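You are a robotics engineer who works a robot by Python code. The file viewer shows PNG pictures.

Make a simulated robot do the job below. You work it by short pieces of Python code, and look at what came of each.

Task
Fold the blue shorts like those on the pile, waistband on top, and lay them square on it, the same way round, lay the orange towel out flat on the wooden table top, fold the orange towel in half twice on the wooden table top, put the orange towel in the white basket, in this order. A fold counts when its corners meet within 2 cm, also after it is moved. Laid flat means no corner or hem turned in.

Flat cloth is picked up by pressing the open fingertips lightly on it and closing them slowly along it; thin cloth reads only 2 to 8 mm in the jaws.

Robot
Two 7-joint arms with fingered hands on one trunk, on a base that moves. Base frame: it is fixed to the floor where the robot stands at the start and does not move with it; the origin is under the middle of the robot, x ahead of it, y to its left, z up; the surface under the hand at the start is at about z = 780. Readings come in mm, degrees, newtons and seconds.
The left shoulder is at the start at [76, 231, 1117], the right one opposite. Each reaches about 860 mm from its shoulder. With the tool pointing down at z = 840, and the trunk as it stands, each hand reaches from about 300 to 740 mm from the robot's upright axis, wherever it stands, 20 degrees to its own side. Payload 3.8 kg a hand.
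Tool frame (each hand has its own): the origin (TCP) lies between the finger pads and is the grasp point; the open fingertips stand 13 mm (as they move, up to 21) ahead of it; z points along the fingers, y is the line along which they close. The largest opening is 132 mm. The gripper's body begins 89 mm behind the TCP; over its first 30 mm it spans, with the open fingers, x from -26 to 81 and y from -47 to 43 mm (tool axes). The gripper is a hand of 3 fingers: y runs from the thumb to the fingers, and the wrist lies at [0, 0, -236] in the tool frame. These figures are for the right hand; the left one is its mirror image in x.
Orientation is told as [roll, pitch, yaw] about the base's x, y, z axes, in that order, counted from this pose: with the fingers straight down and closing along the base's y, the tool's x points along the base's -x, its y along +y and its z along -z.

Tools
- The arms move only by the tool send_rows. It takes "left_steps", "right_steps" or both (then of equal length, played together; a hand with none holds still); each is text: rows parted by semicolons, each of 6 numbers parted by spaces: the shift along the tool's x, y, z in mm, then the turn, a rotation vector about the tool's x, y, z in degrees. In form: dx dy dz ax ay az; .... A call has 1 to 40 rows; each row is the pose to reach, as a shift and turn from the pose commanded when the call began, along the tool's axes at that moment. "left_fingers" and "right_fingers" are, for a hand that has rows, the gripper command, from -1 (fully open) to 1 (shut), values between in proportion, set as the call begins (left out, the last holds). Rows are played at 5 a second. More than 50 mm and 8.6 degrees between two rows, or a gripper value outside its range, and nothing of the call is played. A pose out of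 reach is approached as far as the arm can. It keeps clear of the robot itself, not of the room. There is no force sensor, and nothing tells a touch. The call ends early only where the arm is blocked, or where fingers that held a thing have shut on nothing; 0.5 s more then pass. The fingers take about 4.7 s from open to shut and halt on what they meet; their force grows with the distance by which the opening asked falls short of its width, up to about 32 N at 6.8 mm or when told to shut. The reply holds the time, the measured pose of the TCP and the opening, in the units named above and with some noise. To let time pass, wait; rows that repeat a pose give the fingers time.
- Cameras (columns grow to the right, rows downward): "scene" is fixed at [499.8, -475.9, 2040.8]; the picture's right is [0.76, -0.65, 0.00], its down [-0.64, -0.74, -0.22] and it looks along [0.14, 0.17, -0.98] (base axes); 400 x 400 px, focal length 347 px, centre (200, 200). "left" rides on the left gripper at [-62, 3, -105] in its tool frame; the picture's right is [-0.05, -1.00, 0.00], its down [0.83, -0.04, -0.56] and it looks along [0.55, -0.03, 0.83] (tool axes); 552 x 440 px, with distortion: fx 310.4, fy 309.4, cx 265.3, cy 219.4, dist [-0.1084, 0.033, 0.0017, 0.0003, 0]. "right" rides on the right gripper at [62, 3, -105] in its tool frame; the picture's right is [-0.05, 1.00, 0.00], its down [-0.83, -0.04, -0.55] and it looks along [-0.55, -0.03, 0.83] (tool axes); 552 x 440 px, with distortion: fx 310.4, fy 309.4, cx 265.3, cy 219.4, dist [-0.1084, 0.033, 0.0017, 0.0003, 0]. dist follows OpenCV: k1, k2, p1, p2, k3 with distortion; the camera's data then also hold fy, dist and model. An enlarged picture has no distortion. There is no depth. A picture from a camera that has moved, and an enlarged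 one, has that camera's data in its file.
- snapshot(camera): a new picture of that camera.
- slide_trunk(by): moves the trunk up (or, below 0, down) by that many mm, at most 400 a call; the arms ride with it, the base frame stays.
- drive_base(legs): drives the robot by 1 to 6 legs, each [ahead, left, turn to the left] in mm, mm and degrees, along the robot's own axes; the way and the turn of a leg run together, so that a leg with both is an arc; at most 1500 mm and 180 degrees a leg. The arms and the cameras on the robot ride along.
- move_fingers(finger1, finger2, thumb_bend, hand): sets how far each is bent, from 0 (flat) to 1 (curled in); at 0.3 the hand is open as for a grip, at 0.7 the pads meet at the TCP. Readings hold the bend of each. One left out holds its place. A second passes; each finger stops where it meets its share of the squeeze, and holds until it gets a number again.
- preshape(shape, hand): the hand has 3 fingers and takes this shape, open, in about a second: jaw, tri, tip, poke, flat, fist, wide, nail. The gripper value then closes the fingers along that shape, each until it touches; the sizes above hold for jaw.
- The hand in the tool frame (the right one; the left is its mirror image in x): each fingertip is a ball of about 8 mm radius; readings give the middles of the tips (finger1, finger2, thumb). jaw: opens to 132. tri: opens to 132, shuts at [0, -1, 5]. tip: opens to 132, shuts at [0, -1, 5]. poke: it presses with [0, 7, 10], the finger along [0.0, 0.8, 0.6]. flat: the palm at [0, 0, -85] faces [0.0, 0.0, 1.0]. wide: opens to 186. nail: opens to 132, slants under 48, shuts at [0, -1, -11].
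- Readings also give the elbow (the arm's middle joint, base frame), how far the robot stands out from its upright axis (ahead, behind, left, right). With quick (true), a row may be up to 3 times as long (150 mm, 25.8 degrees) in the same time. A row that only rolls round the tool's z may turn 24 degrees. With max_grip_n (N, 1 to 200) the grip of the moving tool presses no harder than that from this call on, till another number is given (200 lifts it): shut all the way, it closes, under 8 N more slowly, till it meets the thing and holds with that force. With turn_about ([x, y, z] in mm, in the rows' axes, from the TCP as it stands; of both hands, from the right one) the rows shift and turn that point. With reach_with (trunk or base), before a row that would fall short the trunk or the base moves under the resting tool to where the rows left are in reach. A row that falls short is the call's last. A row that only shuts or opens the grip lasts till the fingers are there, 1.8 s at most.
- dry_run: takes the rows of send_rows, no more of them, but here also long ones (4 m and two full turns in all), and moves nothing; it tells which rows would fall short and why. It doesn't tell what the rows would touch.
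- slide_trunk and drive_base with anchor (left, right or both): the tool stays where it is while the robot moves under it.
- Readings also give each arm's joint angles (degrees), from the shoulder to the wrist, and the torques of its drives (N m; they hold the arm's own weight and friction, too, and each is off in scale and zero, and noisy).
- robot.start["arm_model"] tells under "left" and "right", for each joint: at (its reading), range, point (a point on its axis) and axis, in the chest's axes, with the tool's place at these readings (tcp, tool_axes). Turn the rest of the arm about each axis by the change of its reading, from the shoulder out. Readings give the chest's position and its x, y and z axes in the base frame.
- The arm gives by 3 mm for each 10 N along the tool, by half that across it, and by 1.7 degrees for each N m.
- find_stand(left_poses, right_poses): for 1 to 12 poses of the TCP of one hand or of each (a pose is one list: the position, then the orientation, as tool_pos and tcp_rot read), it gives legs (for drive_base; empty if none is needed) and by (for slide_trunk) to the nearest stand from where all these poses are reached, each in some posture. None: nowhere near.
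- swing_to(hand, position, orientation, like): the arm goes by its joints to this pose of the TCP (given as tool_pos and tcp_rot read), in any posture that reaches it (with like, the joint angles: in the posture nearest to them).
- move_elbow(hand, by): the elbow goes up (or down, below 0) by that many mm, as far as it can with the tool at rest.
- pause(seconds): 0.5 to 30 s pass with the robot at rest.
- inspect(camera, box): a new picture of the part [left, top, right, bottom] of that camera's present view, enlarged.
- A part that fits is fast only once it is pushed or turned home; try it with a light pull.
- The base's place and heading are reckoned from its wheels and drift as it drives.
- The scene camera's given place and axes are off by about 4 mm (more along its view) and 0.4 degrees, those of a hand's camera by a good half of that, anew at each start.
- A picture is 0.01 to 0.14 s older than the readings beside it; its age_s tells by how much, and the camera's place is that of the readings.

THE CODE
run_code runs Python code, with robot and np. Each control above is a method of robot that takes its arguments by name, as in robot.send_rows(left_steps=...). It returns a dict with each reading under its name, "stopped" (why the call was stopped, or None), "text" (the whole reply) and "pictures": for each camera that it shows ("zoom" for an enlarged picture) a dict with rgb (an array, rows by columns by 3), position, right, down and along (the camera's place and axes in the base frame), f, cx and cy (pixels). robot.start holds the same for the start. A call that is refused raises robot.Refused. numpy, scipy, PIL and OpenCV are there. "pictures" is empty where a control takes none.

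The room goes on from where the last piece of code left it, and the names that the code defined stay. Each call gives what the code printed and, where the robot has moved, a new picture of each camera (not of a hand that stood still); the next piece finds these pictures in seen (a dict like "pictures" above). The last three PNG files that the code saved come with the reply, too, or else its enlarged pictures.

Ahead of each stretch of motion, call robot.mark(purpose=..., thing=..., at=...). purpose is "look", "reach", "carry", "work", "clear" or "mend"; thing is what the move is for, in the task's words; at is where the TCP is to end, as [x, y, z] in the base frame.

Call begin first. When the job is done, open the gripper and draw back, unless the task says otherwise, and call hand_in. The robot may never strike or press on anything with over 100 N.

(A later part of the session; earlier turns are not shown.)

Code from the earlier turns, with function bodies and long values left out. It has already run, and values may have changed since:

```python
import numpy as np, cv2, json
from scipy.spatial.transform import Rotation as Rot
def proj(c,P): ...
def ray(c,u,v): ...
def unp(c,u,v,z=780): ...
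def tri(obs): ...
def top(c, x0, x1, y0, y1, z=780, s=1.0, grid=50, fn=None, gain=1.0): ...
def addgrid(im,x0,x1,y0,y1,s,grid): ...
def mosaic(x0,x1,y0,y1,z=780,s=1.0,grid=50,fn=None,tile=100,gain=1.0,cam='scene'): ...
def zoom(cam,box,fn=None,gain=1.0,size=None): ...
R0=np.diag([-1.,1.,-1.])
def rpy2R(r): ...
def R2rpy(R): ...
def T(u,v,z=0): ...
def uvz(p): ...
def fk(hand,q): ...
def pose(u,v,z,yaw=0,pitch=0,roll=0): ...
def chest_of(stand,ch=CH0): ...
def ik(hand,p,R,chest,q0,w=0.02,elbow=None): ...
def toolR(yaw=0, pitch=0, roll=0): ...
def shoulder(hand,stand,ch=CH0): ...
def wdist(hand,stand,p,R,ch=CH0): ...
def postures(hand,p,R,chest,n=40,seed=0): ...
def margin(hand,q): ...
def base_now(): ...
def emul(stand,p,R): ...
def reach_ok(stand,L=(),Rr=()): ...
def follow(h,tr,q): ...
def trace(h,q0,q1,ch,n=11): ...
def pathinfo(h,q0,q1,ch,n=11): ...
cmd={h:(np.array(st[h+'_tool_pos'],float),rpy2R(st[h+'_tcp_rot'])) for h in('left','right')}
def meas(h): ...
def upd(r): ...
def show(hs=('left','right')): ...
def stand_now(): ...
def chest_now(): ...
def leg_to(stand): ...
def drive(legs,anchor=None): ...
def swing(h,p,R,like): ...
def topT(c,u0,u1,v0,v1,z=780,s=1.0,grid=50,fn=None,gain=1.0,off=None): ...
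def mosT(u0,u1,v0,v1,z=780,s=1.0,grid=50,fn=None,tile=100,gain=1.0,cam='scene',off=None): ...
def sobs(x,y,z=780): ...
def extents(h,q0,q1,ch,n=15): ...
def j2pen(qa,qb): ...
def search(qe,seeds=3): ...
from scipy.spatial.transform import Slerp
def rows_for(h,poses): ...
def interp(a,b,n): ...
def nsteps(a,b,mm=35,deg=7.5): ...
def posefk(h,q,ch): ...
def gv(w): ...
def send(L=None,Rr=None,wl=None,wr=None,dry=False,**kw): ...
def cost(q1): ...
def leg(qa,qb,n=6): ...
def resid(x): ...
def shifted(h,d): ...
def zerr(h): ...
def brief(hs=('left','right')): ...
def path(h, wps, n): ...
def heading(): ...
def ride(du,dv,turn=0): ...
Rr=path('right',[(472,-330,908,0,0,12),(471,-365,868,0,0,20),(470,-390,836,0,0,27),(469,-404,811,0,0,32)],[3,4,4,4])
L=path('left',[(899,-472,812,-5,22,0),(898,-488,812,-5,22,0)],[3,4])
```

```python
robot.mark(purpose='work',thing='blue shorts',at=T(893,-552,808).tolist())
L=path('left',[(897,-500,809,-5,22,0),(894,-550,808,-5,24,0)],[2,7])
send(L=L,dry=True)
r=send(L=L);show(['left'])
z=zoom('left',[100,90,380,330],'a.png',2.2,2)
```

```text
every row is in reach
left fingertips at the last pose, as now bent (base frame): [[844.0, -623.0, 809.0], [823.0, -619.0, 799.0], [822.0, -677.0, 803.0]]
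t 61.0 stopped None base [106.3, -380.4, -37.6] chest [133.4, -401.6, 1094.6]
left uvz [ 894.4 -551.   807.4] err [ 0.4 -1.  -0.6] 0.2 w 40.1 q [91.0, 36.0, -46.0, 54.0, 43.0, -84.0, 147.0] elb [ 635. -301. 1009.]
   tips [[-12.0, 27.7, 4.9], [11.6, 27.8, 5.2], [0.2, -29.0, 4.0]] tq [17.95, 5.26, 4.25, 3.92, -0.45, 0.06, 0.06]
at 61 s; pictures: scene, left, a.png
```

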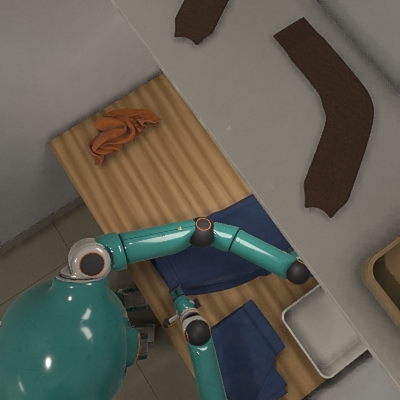

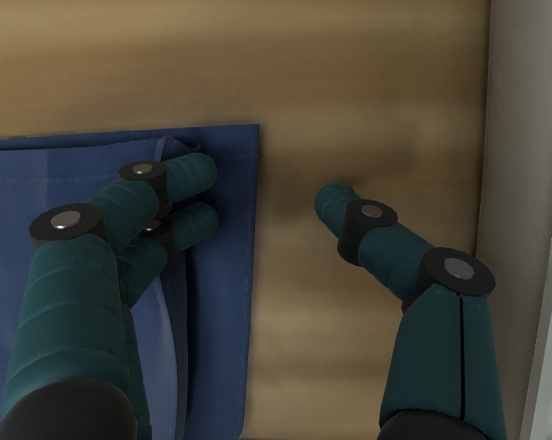

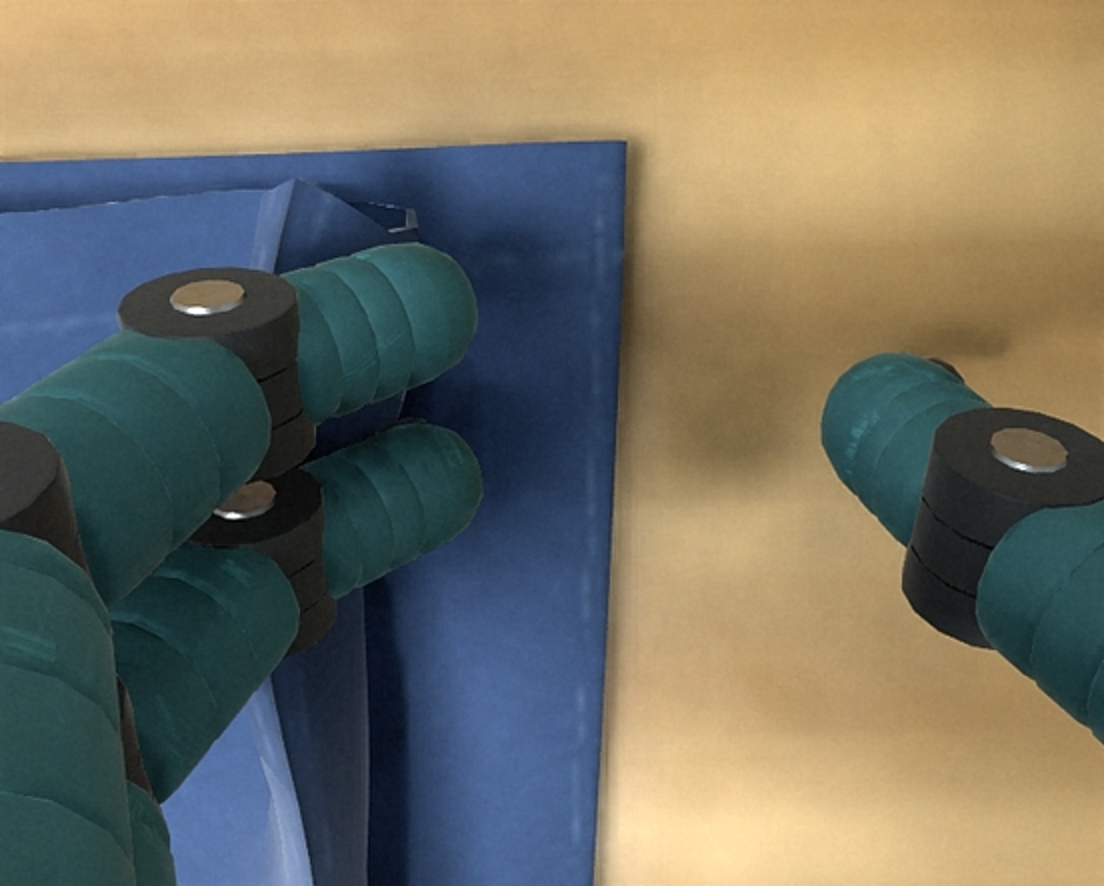

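```python
robot.mark(purpose='clear',thing='blue shorts',at=T(860,-520,930).tolist())
L=path('left',[(894,-562,816,-5,25,0),(888,-560,860,-5,27,0),(860,-510,930,-5,25,0)],[3,3,4])
Rr=path('right',[(469,-412,808,0,0,30),(469,-432,806,0,0,20),(469,-462,806,0,0,12)],[3,3,4])
send(L=L,Rr=Rr,dry=True)
r=send(L=L,Rr=Rr,wr=36);show()
mosT(400,950,-640,-170,z=788,s=1.8,fn='c.png',gain=1.9,tile=80);
```

```text
every row is in reach
left fingertips at the last pose, as now bent (base frame): [[815.0, -580.0, 931.0], [794.0, -575.0, 921.0], [793.0, -633.0, 925.0]]
right fingertips at the last pose, as now bent (base frame): [[402.0, -508.0, 802.0], [426.0, -510.0, 802.0], [412.0, -522.0, 801.0]]
t 63.5 stopped None base [106.3, -380.3, -37.6] chest [133.3, -401.5, 1094.6]
left uvz [ 859.6 -510.7  929.7] err [-0.4 -0.7 -0.3] 0.3 w 40.0 q [93.0, 47.0, -41.0, 77.0, 48.0, -102.0, 152.0] elb [ 656. -247. 1047.]
   tips [[-12.0, 27.7, 4.9], [11.6, 27.8, 5.2], [0.2, -29.0, 4.0]] tq [17.68, 4.6, 5.56, 2.68, -0.4, 0.15, 0.01]
right uvz [ 468.7 -462.5  805.6] err [-0.3 -0.5 -0.4] 0.2 w 36.2 q [102.0, 30.0, -76.0, 113.0, 83.0, -78.0, -16.0] elb [ 359. -790. 1044.]
   tips [[11.8, 27.2, 4.9], [-11.4, 26.1, 5.2], [0.0, -26.1, 4.3]] tq [16.42, 2.94, 5.55, 0.45, 0.15, 0.14, -0.08]
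at 63 s; pictures: scene, right, left, c.png
```

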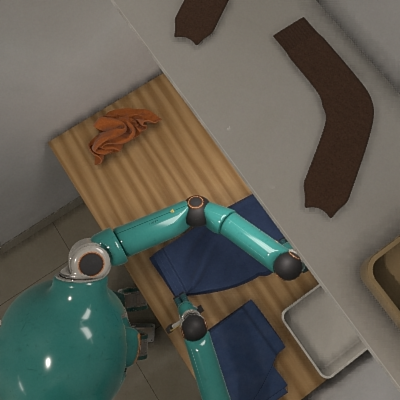

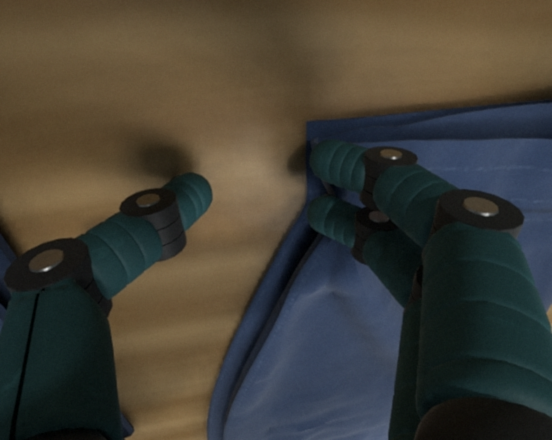

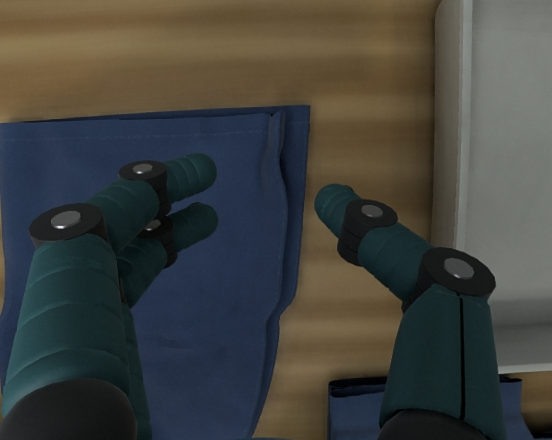

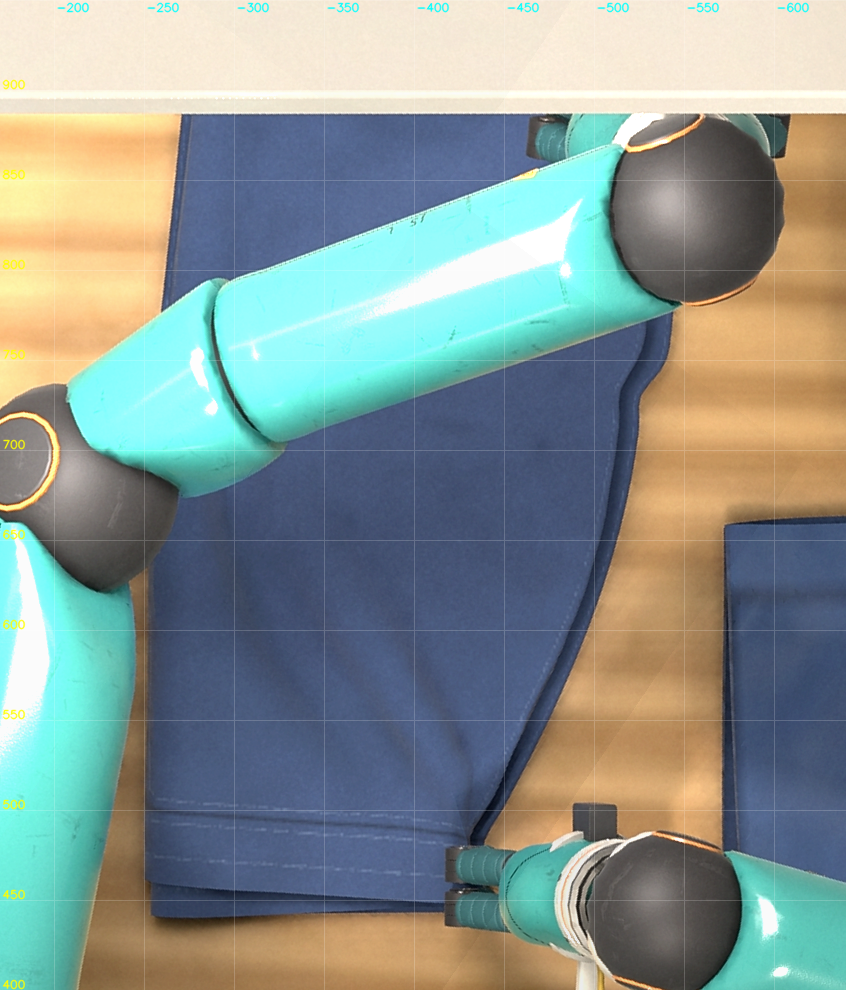

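```python
mosT(860,950,-570,-450,z=788,s=9,fn='a.png',gain=2.4,cam='left',tile=92,grid=10)
mosT(640,960,-600,-240,z=788,s=3,fn='b.png',gain=2.2,cam='left',tile=200,grid=20)
z=zoom('right',[270,100,420,250],'c.png',2.5,2)
```

```text
at 63 s; pictures: a.png, b.png, c.png
```

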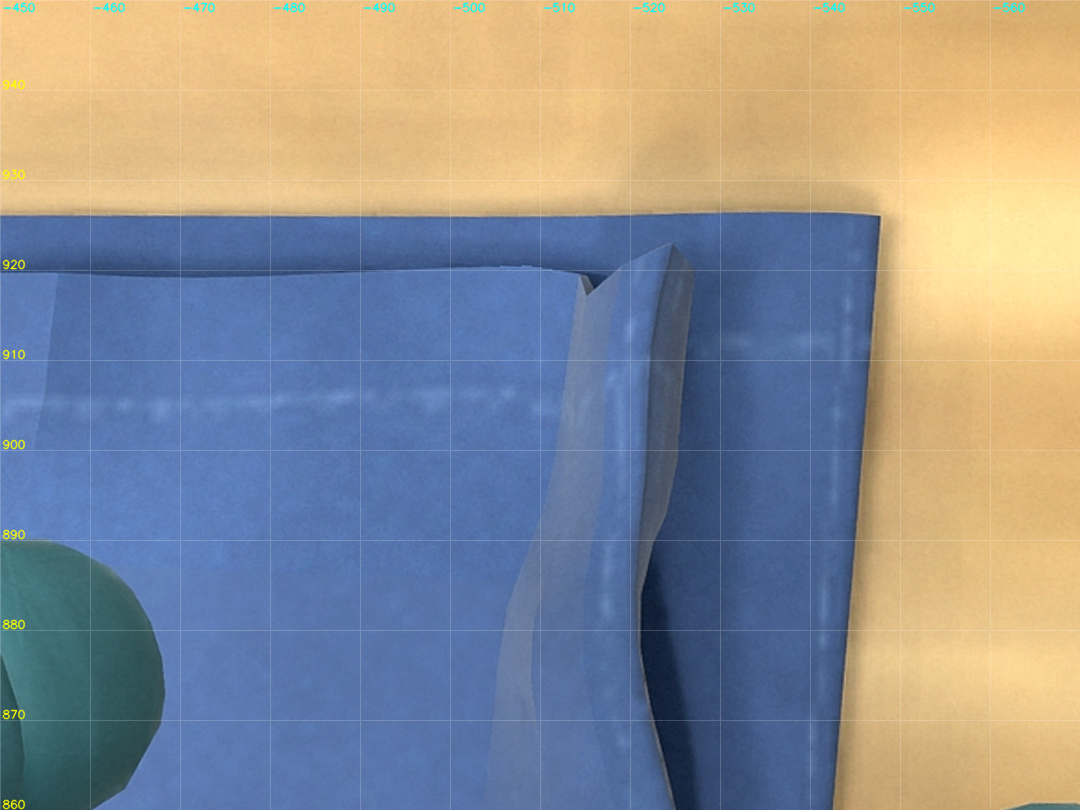

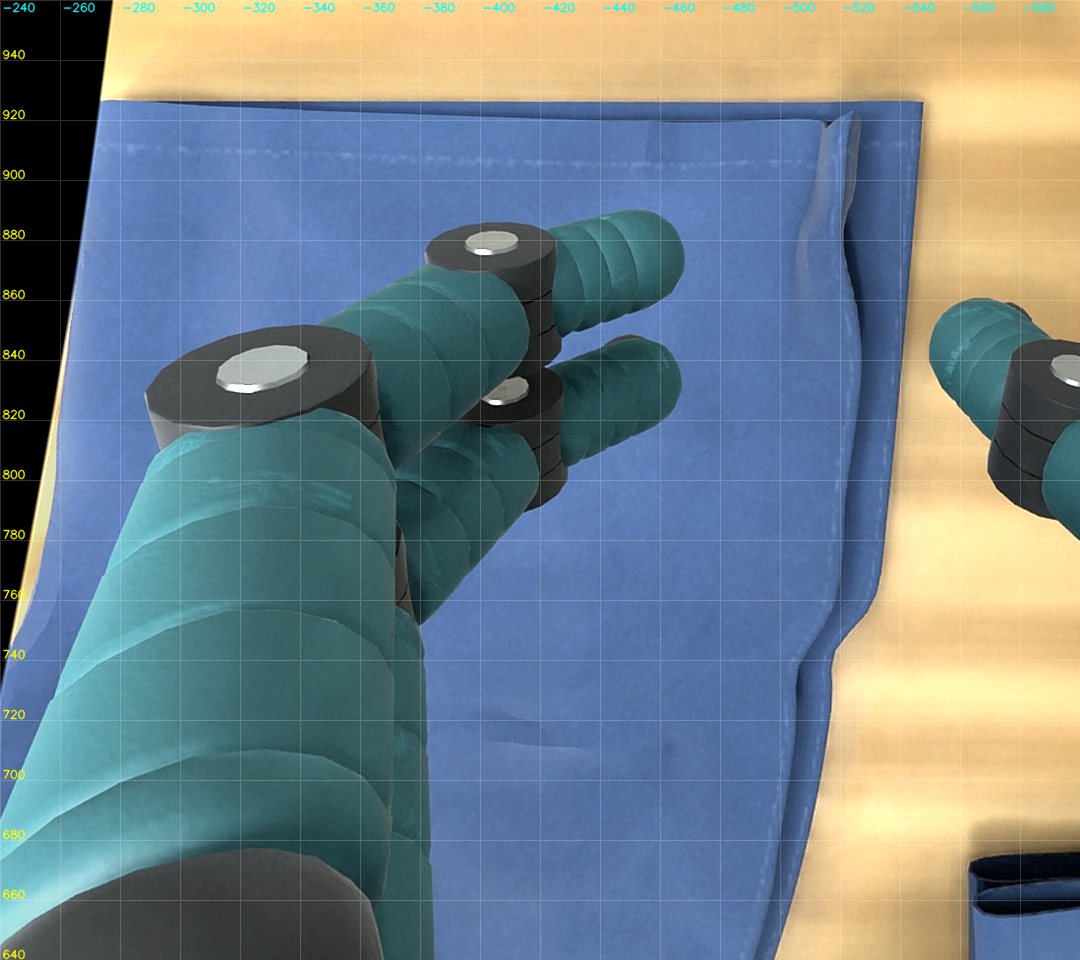

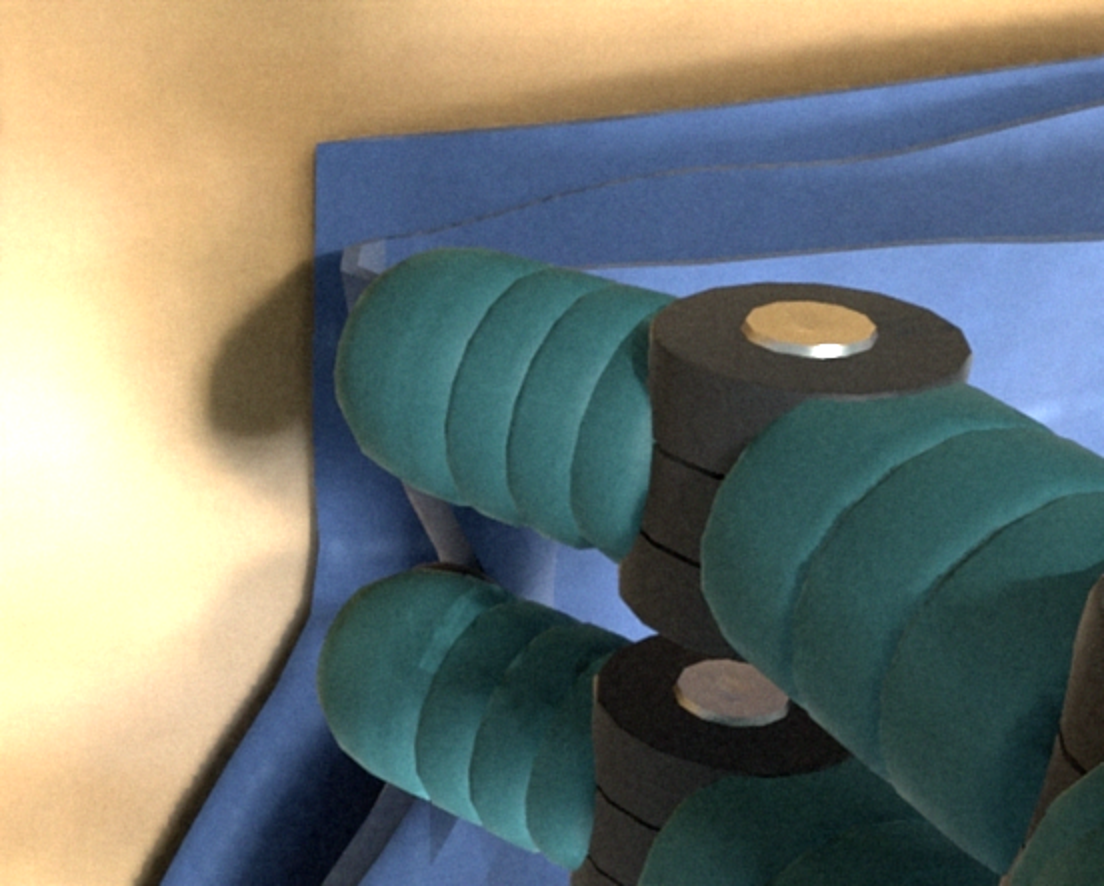

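```python
def at_tip(loc,u,v,z,R): return (T(u,v,z)-R@np.array(loc,float),R)
def spline(h,poses,n):
    from scipy.interpolate import PchipInterpolator
    P=np.array([cmd[h][0]]+[p[0] for p in poses]);Rs=[cmd[h][1]]+[p[1] for p in poses]
    k=np.r_[0,np.cumsum(n)];t=np.arange(1,k[-1]+1)
    return list(zip(PchipInterpolator(k,P)(t),Slerp(k,Rot.from_matrix(Rs))(t).as_matrix()))
Rl=toolR(-5,30,8);th_=[0,-45,4.3]
robot.mark(purpose='mend',thing='blue shorts',at=at_tip(th_,904,-533,794,Rl)[0].tolist())
L=spline('left',[at_tip(th_,900,-492,825,Rl),at_tip(th_,903,-497,799,Rl),at_tip(th_,903,-512,796,Rl),at_tip(th_,905,-533,794,Rl)],[5,3,3,4])
Rr=spline('right',[(T(469,-470,815),toolR(0,0,10)),(T(462,-450,860),toolR(0,0,5))],[2,4])
send(L=L,Rr=Rr,dry=True)
r=send(L=L,Rr=Rr,wl=70);show()
z=zoom('left',[270,90,450,260],'a.png',2.4,2)
mosT(420,540,-490,-350,z=790,s=7,fn='b.png',gain=2.4,cam='right',tile=130,grid=10);
```

```text
every row is in reach
left fingertips at the last pose, as now bent (base frame): [[863.0, -565.0, 812.0], [843.0, -559.0, 801.0], [842.0, -617.0, 797.0]]
right fingertips at the last pose, as now bent (base frame): [[399.0, -471.0, 857.0], [423.0, -475.0, 857.0], [405.0, -526.0, 853.0]]
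t 66.9 stopped None base [106.3, -380.4, -37.6] chest [133.1, -401.6, 1095.1]
left uvz [ 906.2 -490.9  806. ] err [-0.1 -1.5  0.1] 0.2 w 69.3 q [87.0, 42.0, -50.0, 64.0, 38.0, -88.0, 149.0] elb [ 644. -258. 1002.]
   tips [[-12.0, 42.9, 4.8], [11.8, 42.6, 4.7], [-0.2, -43.9, 3.9]] tq [17.67, 5.26, 5.34, 3.63, -0.58, 0.3, 0.11]
right uvz [ 461.4 -450.9  859.8] err [-0.6 -0.9 -0.2] 0.3 w 35.9 q [111.0, 26.0, -74.0, 114.0, 89.0, -85.0, -10.0] elb [ 382. -761. 1094.]
   tips [[11.3, 25.4, 5.2], [-11.4, 26.1, 5.2], [0.0, -26.1, 4.3]] tq [15.96, 2.79, 5.66, -0.07, 0.05, 0.18, -0.04]
at 67 s; pictures: scene, right, left, a.png, b.png
```

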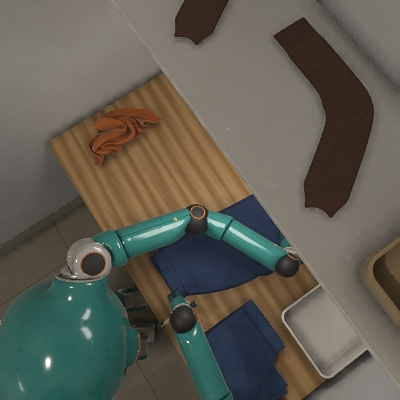

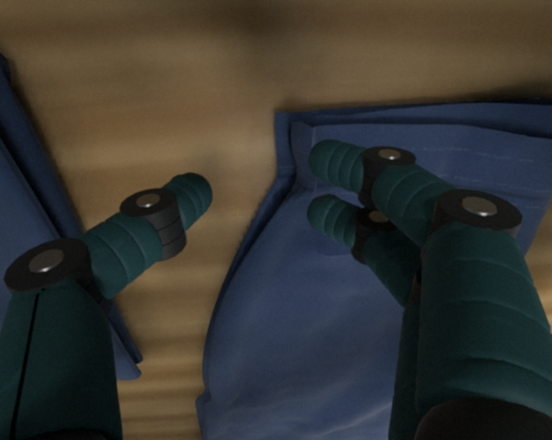

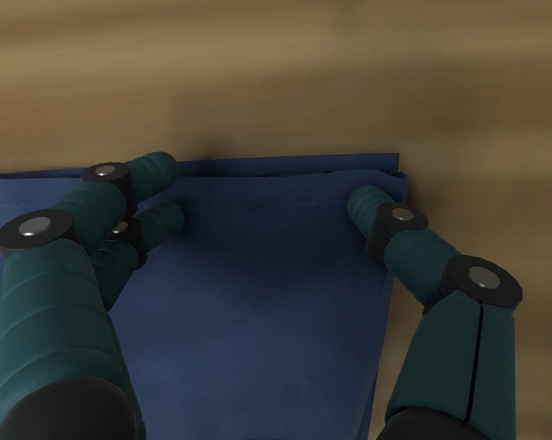

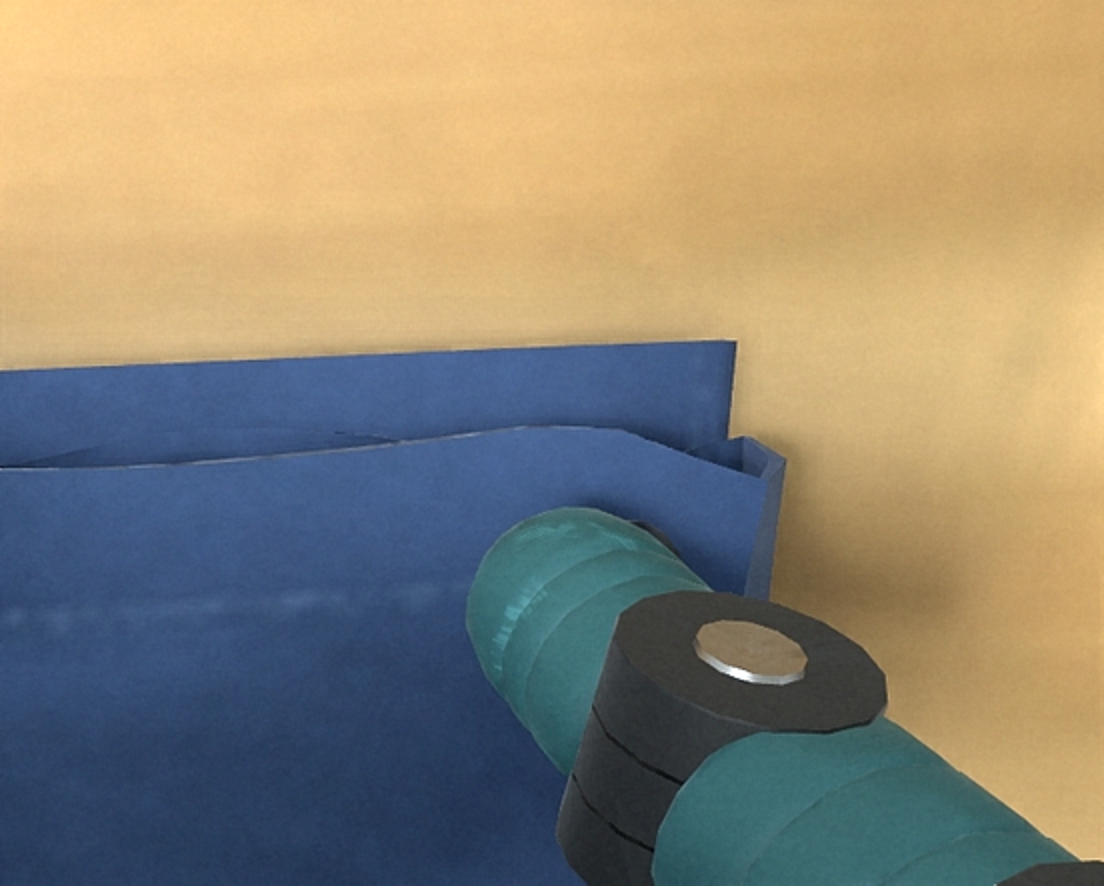

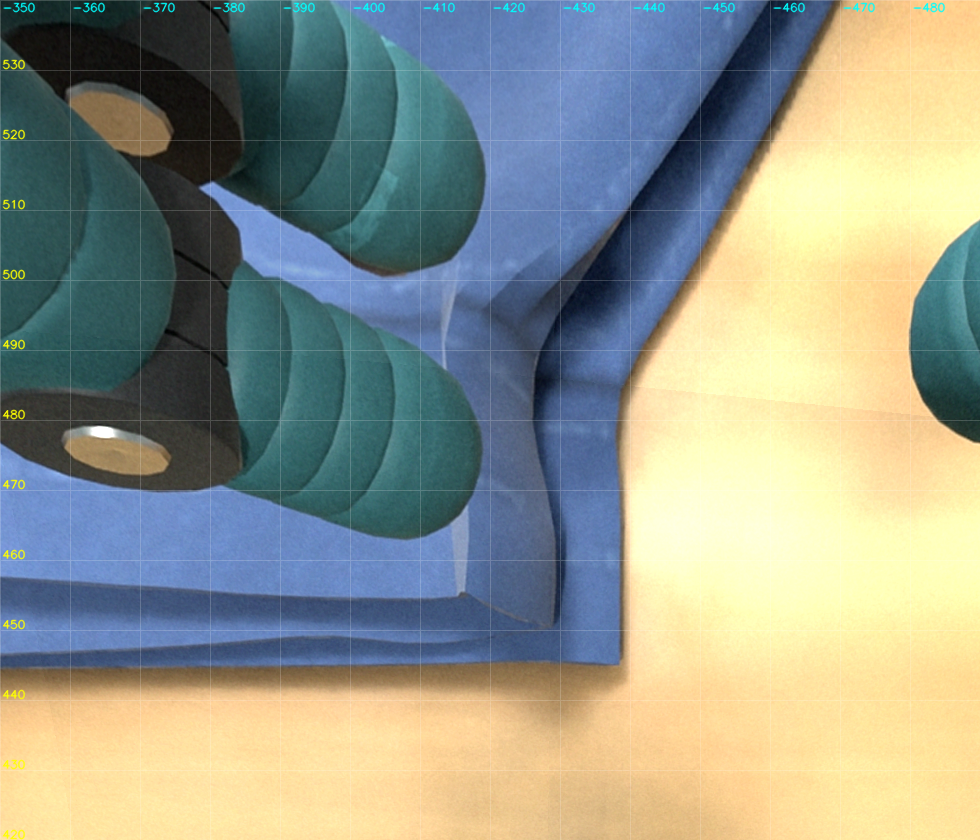

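```python
cl=seen['left'];print(uvz(unp(cl,398.5,153,784)),uvz(unp(cl,405,175,794)))
p0=cmd['left']
L=spline('left',[shifted('left',(9,1,0)),shifted('left',(9,1,14)),(T(860,-440,900),toolR(-5,25,0))],[3,2,5])
robot.mark(purpose='clear',thing='blue shorts',at=T(860,-440,900).tolist())
r=send(L=L);show(['left'])
mosT(780,960,-590,-240,z=788,s=3.5,fn='a.png',gain=2.2,cam='left',tile=150,grid=20);
```

```text
[ 926.27026053 -547.36538558  784.        ] [ 915.845282   -547.21037208  794.        ]
t 69.5 stopped None base [106.3, -380.4, -37.6] chest [133.5, -401.7, 1094.1]
left uvz [ 859.8 -441.2  900.1] err [-0.2 -1.2  0.1] 0.2 w 70.0 q [83.0, 57.0, -37.0, 89.0, 51.0, -100.0, 153.0] elb [ 654. -174. 1029.]
   tips [[-12.0, 42.9, 4.8], [11.8, 42.6, 4.7], [-0.2, -43.9, 3.9]] tq [16.13, 6.26, 5.73, 2.61, -0.47, 0.06, -0.04]
at 70 s; pictures: scene, left, a.png
```

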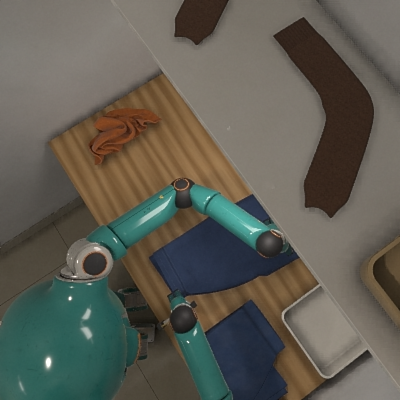

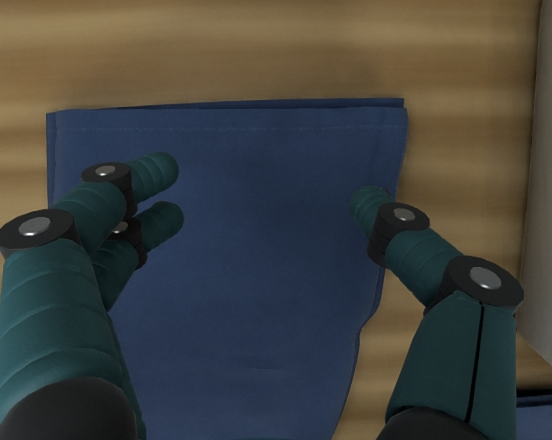

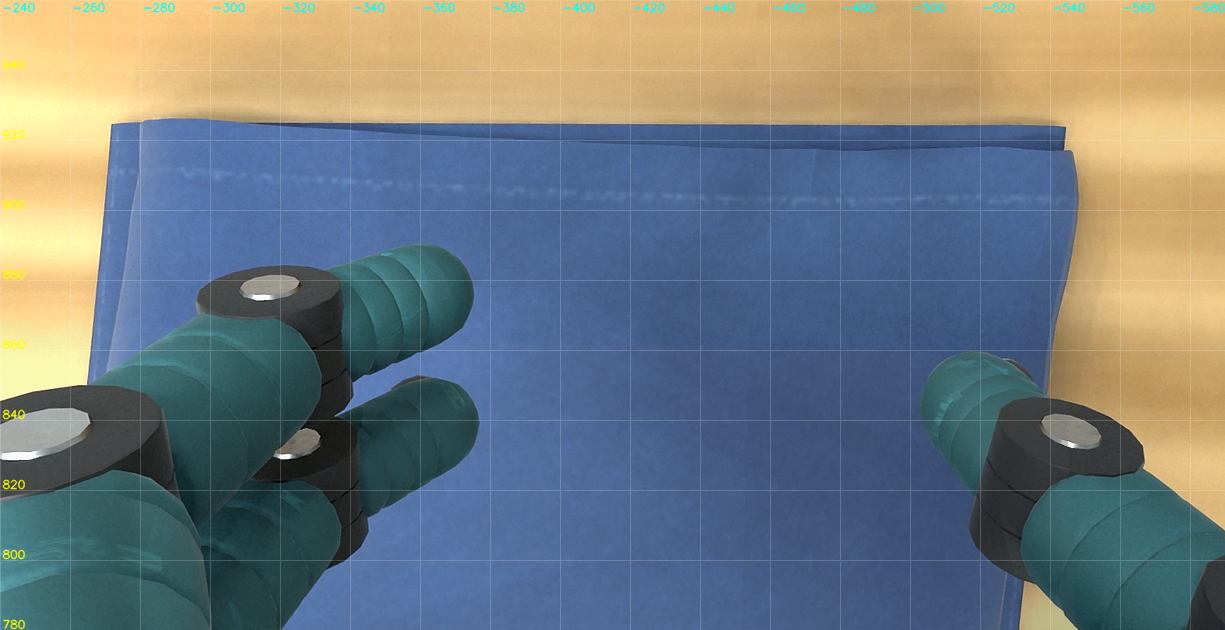

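```python
Cst=(110,-345,0);chC=chest_of(Cst)
for h,v,yaws in(('left',-275,(90,-90)),('right',-420,(90,))):
  for yw in yaws:
    tr=[(chC,T(445,v,880),toolR(yw,0,0)),(chC,T(445,v,795),toolR(yw,0,0)),(chC,T(430,v,950),toolR(yw,10,0)),(chC,T(440,v,1070),toolR(yw,15,0)),(chC,T(600,v,990),toolR(yw,15,0)),(chC,T(740,v,805),toolR(yw,12,0))]
    q=np.array([70,60,-40,100,70,-90,-110 if yw==90 else 60.])
    print(h,yw)
    for q,e,pts in follow(h,tr,q): print('  ',q.round(),round(e,1),uvz(pts[3]).round())
for stand in [(100,-420,-40),(60,-450,-30),(120,-380,-50),(30,-480,-20)]:
    ch=chest_of(stand);print(stand)
    for h,v in(('left',-645),('right',-795)):
        o=postures(h,T(400,v,835),toolR(90,15,0),ch,14)
        o=[x for x in o if x[0][5]<0];o.sort(key=lambda x:x[1][3][2])
        print('  ',h,round(wdist(h,stand,T(400,v,835),toolR(90,15,0))),[(x[0].round().astype(int).tolist(),uvz(x[1][3]).round().astype(int).tolist()) for x in o[::max(1,len(o)//3)]])
```

```text
left 90
   [  89.   43.  -49.  132.   87. -111.  -77.] 0.0 [ 479.    3. 1013.]
   [  80.   43.  -59.  131.   72. -104.  -82.] 0.0 [457.  17. 968.]
   [ 102.   44.  -48.  139.   95. -112.  -65.] 0.0 [ 497.  -13. 1086.]
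   [ 122.   50.  -45.  130.  110. -112.  -68.] 0.0 [ 482.  -12. 1201.]
   [ 111.   52.  -58.  110.   86. -102.  -98.] 0.0 [ 487.    9. 1142.]
   [ 100.   38.  -70.   74.   72.  -81. -123.] 0.0 [ 502.  -44. 1052.]
left -90
   [  88.   43.  -49.  132.   87. -111.  103.] 0.0 [ 479.    3. 1012.]
   [  80.   43.  -58.  131.   72. -104.   98.] 0.0 [457.  17. 967.]
   [ 102.   44.  -48.  139.   95. -112.  115.] 0.0 [ 497.  -14. 1086.]
   [ 122.   50.  -45.  130.  110. -112.  112.] 0.0 [ 482.  -12. 1201.]
   [ 111.   52.  -58.  110.   86. -102.   82.] 0.0 [ 487.    9. 1142.]
   [100.  38. -70.  74.  72. -81.  57.] 0.0 [ 502.  -44. 1052.]
right 90
   [  88.   44.  -49.  132.   87. -111.  -77.] 0.0 [ 479. -699. 1013.]
   [  80.   44.  -58.  131.   72. -104.  -82.] 0.0 [ 456. -712.  968.]
   [ 102.   45.  -48.  140.   95. -112.  -65.] 0.0 [ 497. -682. 1086.]
   [ 122.   51.  -45.  130.  110. -112.  -69.] 0.0 [ 481. -683. 1200.]
   [ 111.   52.  -58.  111.   86. -102.  -98.] 0.0 [ 486. -704. 1141.]
   [ 100.   39.  -70.   74.   72.  -81. -123.] 0.0 [ 502. -651. 1052.]
(100, -420, -40)
   left 379 [([96, 31, -67, 121, 71, -112, -34], [573, -464, 1020]), ([96, 31, -67, 121, 71, -112, -34], [573, -464, 1020]), ([96, 31, -67, 121, 71, -112, -34], [573, -464, 1020]), ([96, 31, -67, 121, 71, -112, -34], [573, -464, 1020]), ([111, 36, -82, 121, 79, -96, -30], [580, -472, 1104])]
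   right 390 [([85, 57, -56, 119, 71, -86, -141], [90, -958, 1028]), ([86, 57, -57, 119, 72, -85, -141], [90, -958, 1031])]
(60, -450, -30)
   left 395 [([95, 29, -65, 118, 66, -112, -48], [527, -419, 1010]), ([95, 29, -65, 118, 66, -112, -48], [527, -419, 1010]), ([95, 29, -65, 118, 66, -112, -48], [527, -419, 1010]), ([95, 29, -65, 118, 66, -112, -48], [527, -419, 1010]), ([113, 34, -83, 118, 78, -93, -42], [538, -426, 1108])]
   right 374 [([80, 60, -51, 123, 70, -89, -134], [117, -991, 1022]), ([83, 62, -55, 123, 70, -86, -133], [117, -994, 1034])]
(120, -380, -50)
   left 381 [([96, 35, -66, 121, 73, -112, -27], [592, -491, 1024]), ([96, 35, -66, 121, 73, -112, -27], [592, -491, 1024]), ([111, 39, -82, 121, 81, -96, -24], [597, -500, 1107])]
   right 434 [([90, 50, -59, 109, 73, -84, -153], [61, -902, 1032]), ([90, 50, -59, 109, 74, -83, -153], [61, -902, 1033])]
(30, -480, -20)
   left 414 [([94, 25, -63, 113, 62, -112, -61], [475, -387, 998]), ([94, 25, -63, 113, 62, -112, -61], [475, -387, 998]), ([96, 26, -65, 113, 64, -109, -59], [480, -386, 1012]), ([113, 31, -82, 113, 76, -91, -53], [491, -391, 1105])]
   right 352 [([72, 63, -43, 127, 67, -93, -127], [146, -1016, 1006]), ([78, 67, -51, 128, 70, -87, -125], [147, -1023, 1039])]
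at 70 s; pictures: none, as the robot has not moved
```

```python
Cst=(80,-345,0)
robot.mark(purpose='reach',thing='blue shorts',at=T(440,-275,870).tolist())
s=stand_now();print(s)
r=ride(Cst[0]-s[0],Cst[1]-s[1],Cst[2]-(heading()+6.5));show();print(stand_now())
mosT(330,900,-900,-150,z=790,s=1.5,fn='a.png',gain=1.8,tile=90);
```

```text
(np.float64(148.67919077573296), np.float64(-365.92123227584534), -31.1)
t 71.7 stopped None base [37.7, -351.1, -6.3] chest [75.2, -354.9, 1094.1]
left uvz [729.1 -42.4 900.4] err [0. 0. 0.] 0.0 w 70.0 q [83.0, 57.0, -38.0, 89.0, 51.0, -100.0, 153.0] elb [ 416.   81. 1029.]
   tips [[-12.0, 42.9, 4.8], [11.8, 42.6, 4.7], [-0.2, -43.9, 3.9]] tq [15.54, 5.93, 6.4, 2.55, -0.44, 0.12, 0.03]
right uvz [ 392.2 -255.6  860. ] err [0. 0. 0.] 0.0 w 35.9 q [112.0, 26.0, -74.0, 114.0, 90.0, -86.0, -10.0] elb [ 485. -562. 1093.]
   tips [[11.3, 25.4, 5.2], [-11.4, 26.1, 5.2], [0.0, -26.1, 4.3]] tq [15.7, 2.83, 5.65, 0.19, 0.1, 0.18, 0.02]
(np.float64(77.20330731291939), np.float64(-344.5753173689998), 0.20000000000000018)
at 72 s; pictures: scene, right, left, a.png
```

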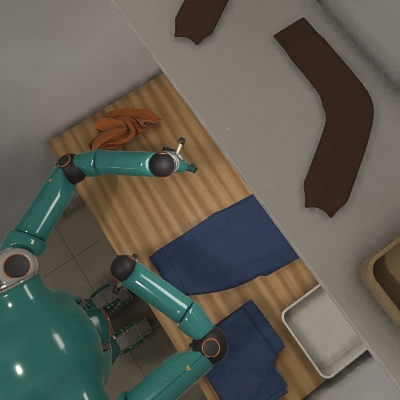

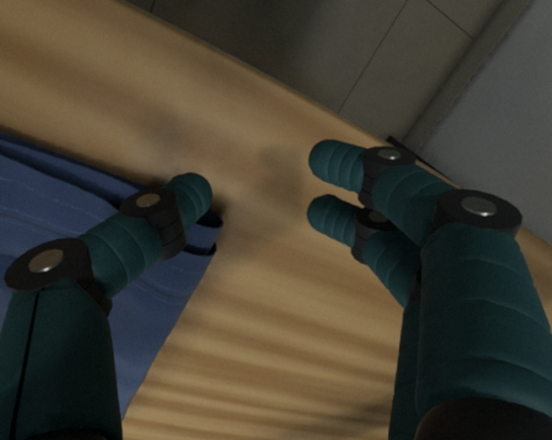

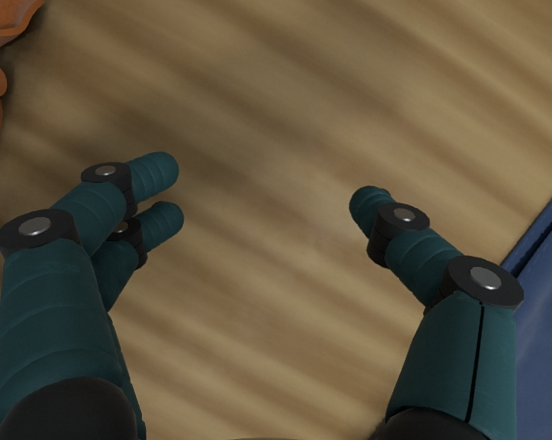

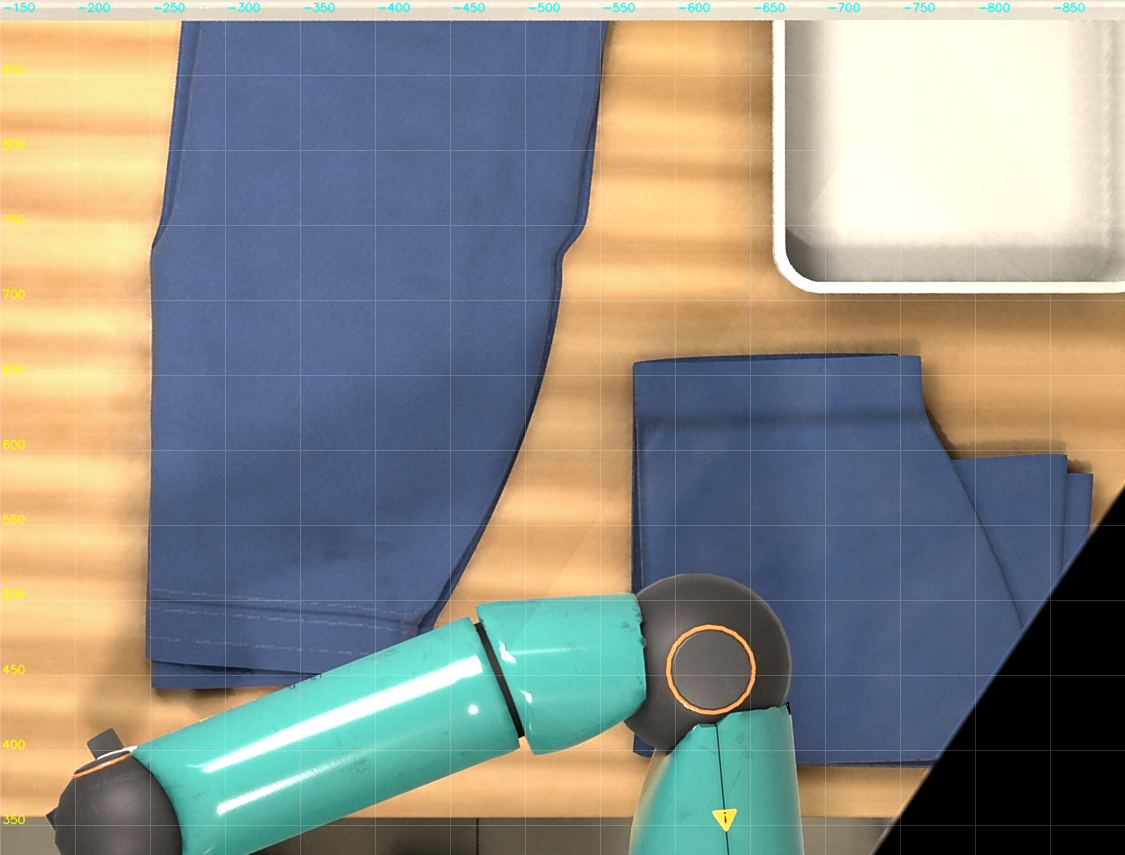

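```python
def ypr_of(R):
    Rt=Rot.from_euler('z',-6.5,degrees=True).as_matrix();a=Rot.from_matrix(Rt.T@R@R0.T).as_euler('zyx',degrees=True);return a[0],-a[1],a[2]
def lerp(h,wps,n,yaw0=None):
    # waypoints (u,v,z,yaw,pitch,roll), all six numbers eased together
    from scipy.interpolate import PchipInterpolator
    s=np.r_[uvz(cmd[h][0]),ypr_of(cmd[h][1])]
    if yaw0 is not None: s[3]+=360*round((yaw0-s[3])/360)
    k=np.r_[0,np.cumsum(n)];X=PchipInterpolator(k,np.array([s]+[list(w) for w in wps],float))(np.arange(1,k[-1]+1))
    return [(T(*x[:3]),toolR(*x[3:])) for x in X]
def maxstep(h,P):
    P=[cmd[h]]+list(P)
    return round(max(np.linalg.norm(b[0]-a[0]) for a,b in zip(P,P[1:])),1),round(max(np.degrees(Rot.from_matrix(a[1].T@b[1]).magnitude()) for a,b in zip(P,P[1:])),1)
print(ypr_of(cmd['left'][1]),ypr_of(cmd['right'][1]))
L=lerp('left',[(600,-150,895,-115,0,0),(450,-280,862,-270,0,0)],[8,10])
Rr=lerp('right',[(446,-418,862,90,0,0)],[11])
print(maxstep('left',L),maxstep('right',Rr))
send(L=L,Rr=Rr,dry=True);
```

```text
(np.float64(28.5243432127801), np.float64(21.401197532264074), np.float64(13.643915605189132)) (np.float64(30.583092399265695), np.float64(-2.823585208737239), np.float64(4.372956176598296))
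(np.float64(21.5), np.float64(18.6)) (np.float64(15.6), np.float64(5.4))
left hand would fall short: row 11 (row 11: joint 6, 7 at its end (1 is at the shoulder); short by 13.0 mm and 188.0 degrees; the last pose is in reach with the trunk moved by -250.0 mm; with reach_with the robot looks for a place from which the rows are in reach)
left fingertips at the last pose, as now bent (base frame): [[374.0, -313.0, 857.0], [372.0, -336.0, 857.0], [459.0, -334.0, 858.0]]
right fingertips at the last pose, as now bent (base frame): [[369.0, -475.0, 857.0], [372.0, -451.0, 857.0], [423.0, -469.0, 858.0]]
at 72 s; pictures: scene
```

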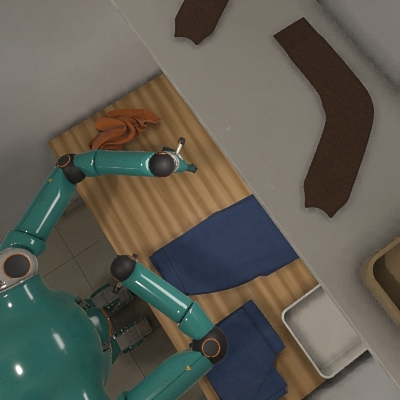

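```python
def rows_for(h,poses):
    p0,Rc=cmd[h];out=[];prev=np.zeros(3)
    for p,R in poses:
        d=Rc.T@(np.asarray(p)-p0);a=np.degrees(Rot.from_matrix(Rc.T@R).as_rotvec());n=np.linalg.norm(a)
        if n>60:
            b=a*(n-360)/n
            if np.linalg.norm(b-prev)<np.linalg.norm(a-prev): a=b
        prev=a
        out.append(' '.join('%.2f'%x for x in list(d)+list(a)))
    return '; '.join(out)
r=send(L=L,Rr=Rr,dry=True)
if 'fall short' not in r['text']:
    r=send(L=L,Rr=Rr,wl=60,wr=56,quick=True);show()
```

```text
every row is in reach
left fingertips at the last pose, as now bent (base frame): [[374.0, -313.0, 857.0], [372.0, -336.0, 857.0], [459.0, -334.0, 858.0]]
right fingertips at the last pose, as now bent (base frame): [[369.0, -475.0, 857.0], [372.0, -451.0, 857.0], [423.0, -469.0, 858.0]]
t 75.8 stopped None base [37.5, -351.0, -6.3] chest [75.4, -354.9, 1094.3]
left uvz [ 449.9 -279.9  862.1] err [-0.1  0.1  0.1] 0.3 w 60.3 q [96.0, 48.0, -61.0, 126.0, 86.0, -99.0, -83.0] elb [ 457.   17. 1055.]
   tips [[-11.9, 37.6, 5.1], [11.9, 38.1, 4.1], [-0.1, -38.5, 4.1]] tq [13.5, 2.76, 5.51, 1.72, 0.1, 0.05, 0.12]
right uvz [ 446.1 -417.6  861.7] err [ 0.1  0.4 -0.3] 0.3 w 55.5 q [106.0, 54.0, -74.0, 128.0, 90.0, -88.0, -82.0] elb [ 454. -716. 1110.]
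   tips [[11.5, 35.9, 4.9], [-12.0, 35.9, 4.9], [0.1, -37.0, 4.5]] tq [15.09, 3.08, 5.23, -0.2, 0.04, 0.13, 0.0]
at 76 s; pictures: scene, right, left
```

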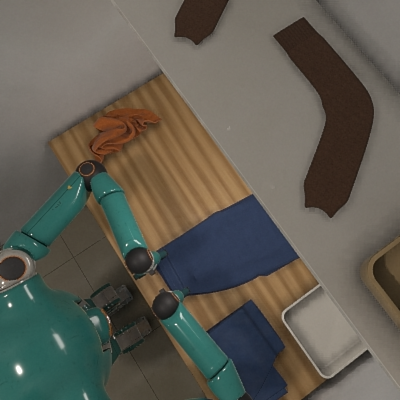

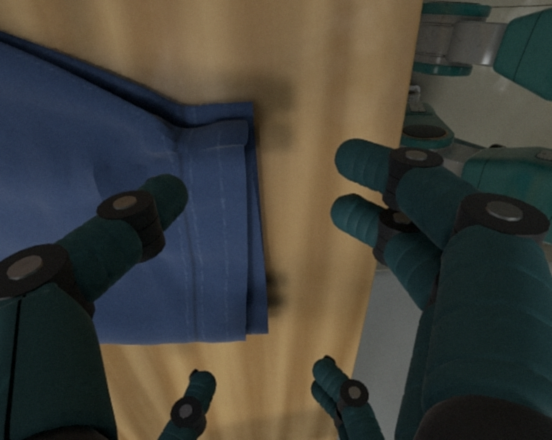

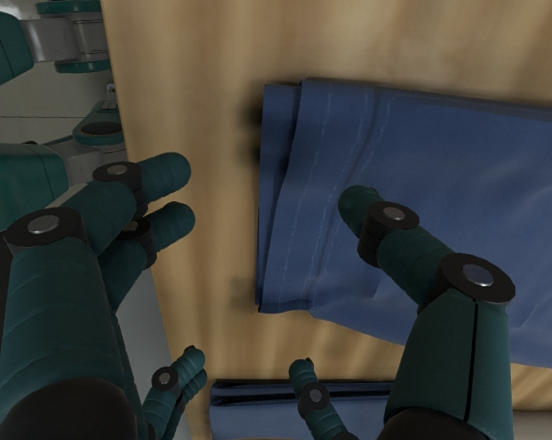

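```python
D=dict(seen)
for n,l,r_ in [('inner fold corner',(264,84),(268,333)),('outer fold corner',(303,78),(246,340)),('lower side corner',(259,312),(255,102))]:
    P,e=tri([(D['left'],*l),(D['right'],*r_)]);print(n,uvz(P).round(1),np.round(e,1),'L',uvz(unp(D['left'],*l,P[2])).round(1),'R',uvz(unp(D['right'],*r_,P[2])).round(1))
mosT(400,560,-470,-220,z=790,s=4.2,fn='a.png',gain=2.0,cam='left',tile=180,grid=20)
mosT(400,560,-470,-220,z=790,s=4.2,fn='b.png',gain=2.0,cam='right',tile=180,grid=20);
```

```text
inner fold corner [ 450.3 -246.4  798. ] [2.9 2.9] L [ 447.4 -246.3  798. ] R [ 453.3 -246.4  798. ]
outer fold corner [ 469.8 -241.9  801.2] [3.1 3.1] L [ 466.7 -241.8  801.2] R [ 473.  -241.5  801.2]
lower side corner [ 452.1 -439.2  784.3] [0.4 0.4] L [ 452.5 -439.3  784.3] R [ 451.7 -439.2  784.3]
at 76 s; pictures: a.png, b.png
```

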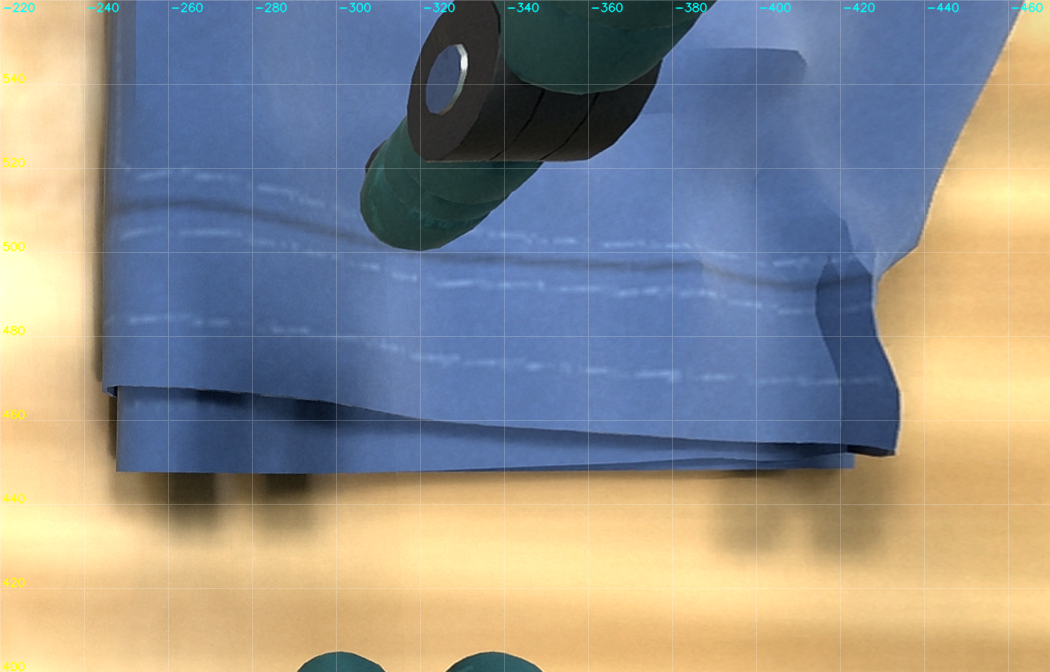

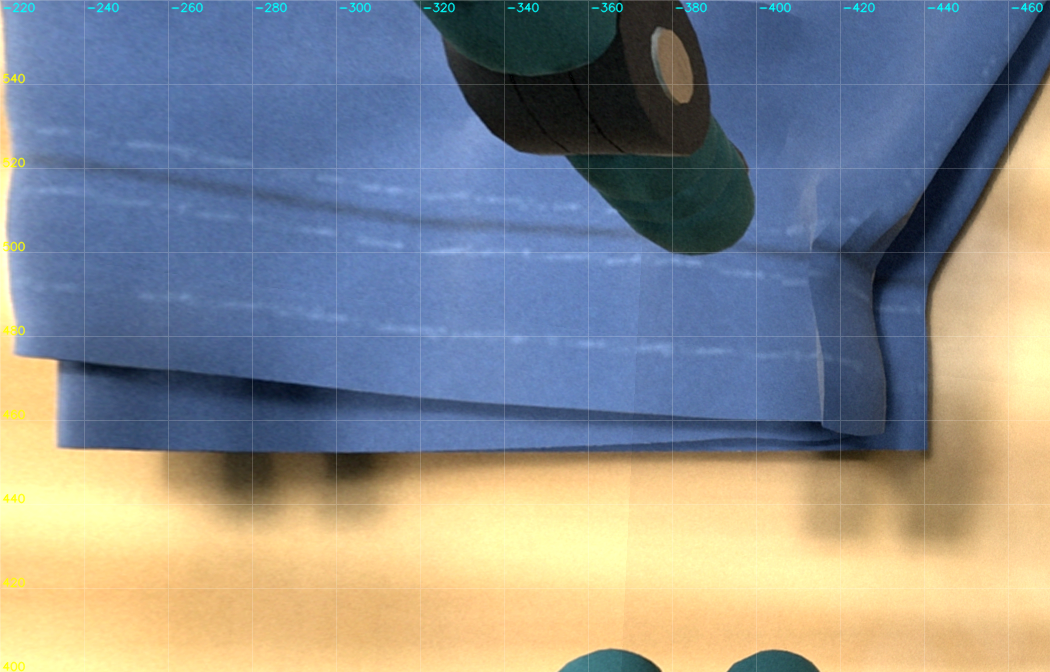

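```python
robot.mark(purpose='reach',thing='blue shorts',at=T(457,-290,796).tolist())
L=lerp('left',[(457,-290,822,90,8,-2.5),(457,-290,797,90,8,-2.5)],[4,4]);Rr=lerp('right',[(458,-415,822,90,8,2.5),(458,-415,797,90,8,2.5)],[4,4])
r=send(L=L,Rr=Rr,dry=True)
r=send(L=L,Rr=Rr,wl=42,wr=37);brief()
```

```text
every row is in reach
left fingertips at the last pose, as now bent (base frame): [[386.0, -324.0, 786.0], [383.0, -348.0, 787.0], [460.0, -344.0, 798.0]]
right fingertips at the last pose, as now bent (base frame): [[372.0, -472.0, 786.0], [375.0, -448.0, 787.0], [445.0, -468.0, 798.0]]
left cmd z 797.0 err [-0.2  0.2  0.1] w 40.5 tq [12.89, 3.09, 5.81, 3.09] tips [[-11.6, 28.3, 6.8], [12.2, 29.1, 5.9], [-0.4, -30.3, 4.1]] chz 1094.3
right cmd z 797.0 err [-0.3  0.4  0.3] w 36.7 tq [14.19, 2.84, 4.55, 0.28] tips [[11.7, 26.0, 4.6], [-11.3, 26.5, 6.1], [-0.2, -26.6, 3.8]] chz 1094.3
at 78 s; pictures: scene, right, left
```

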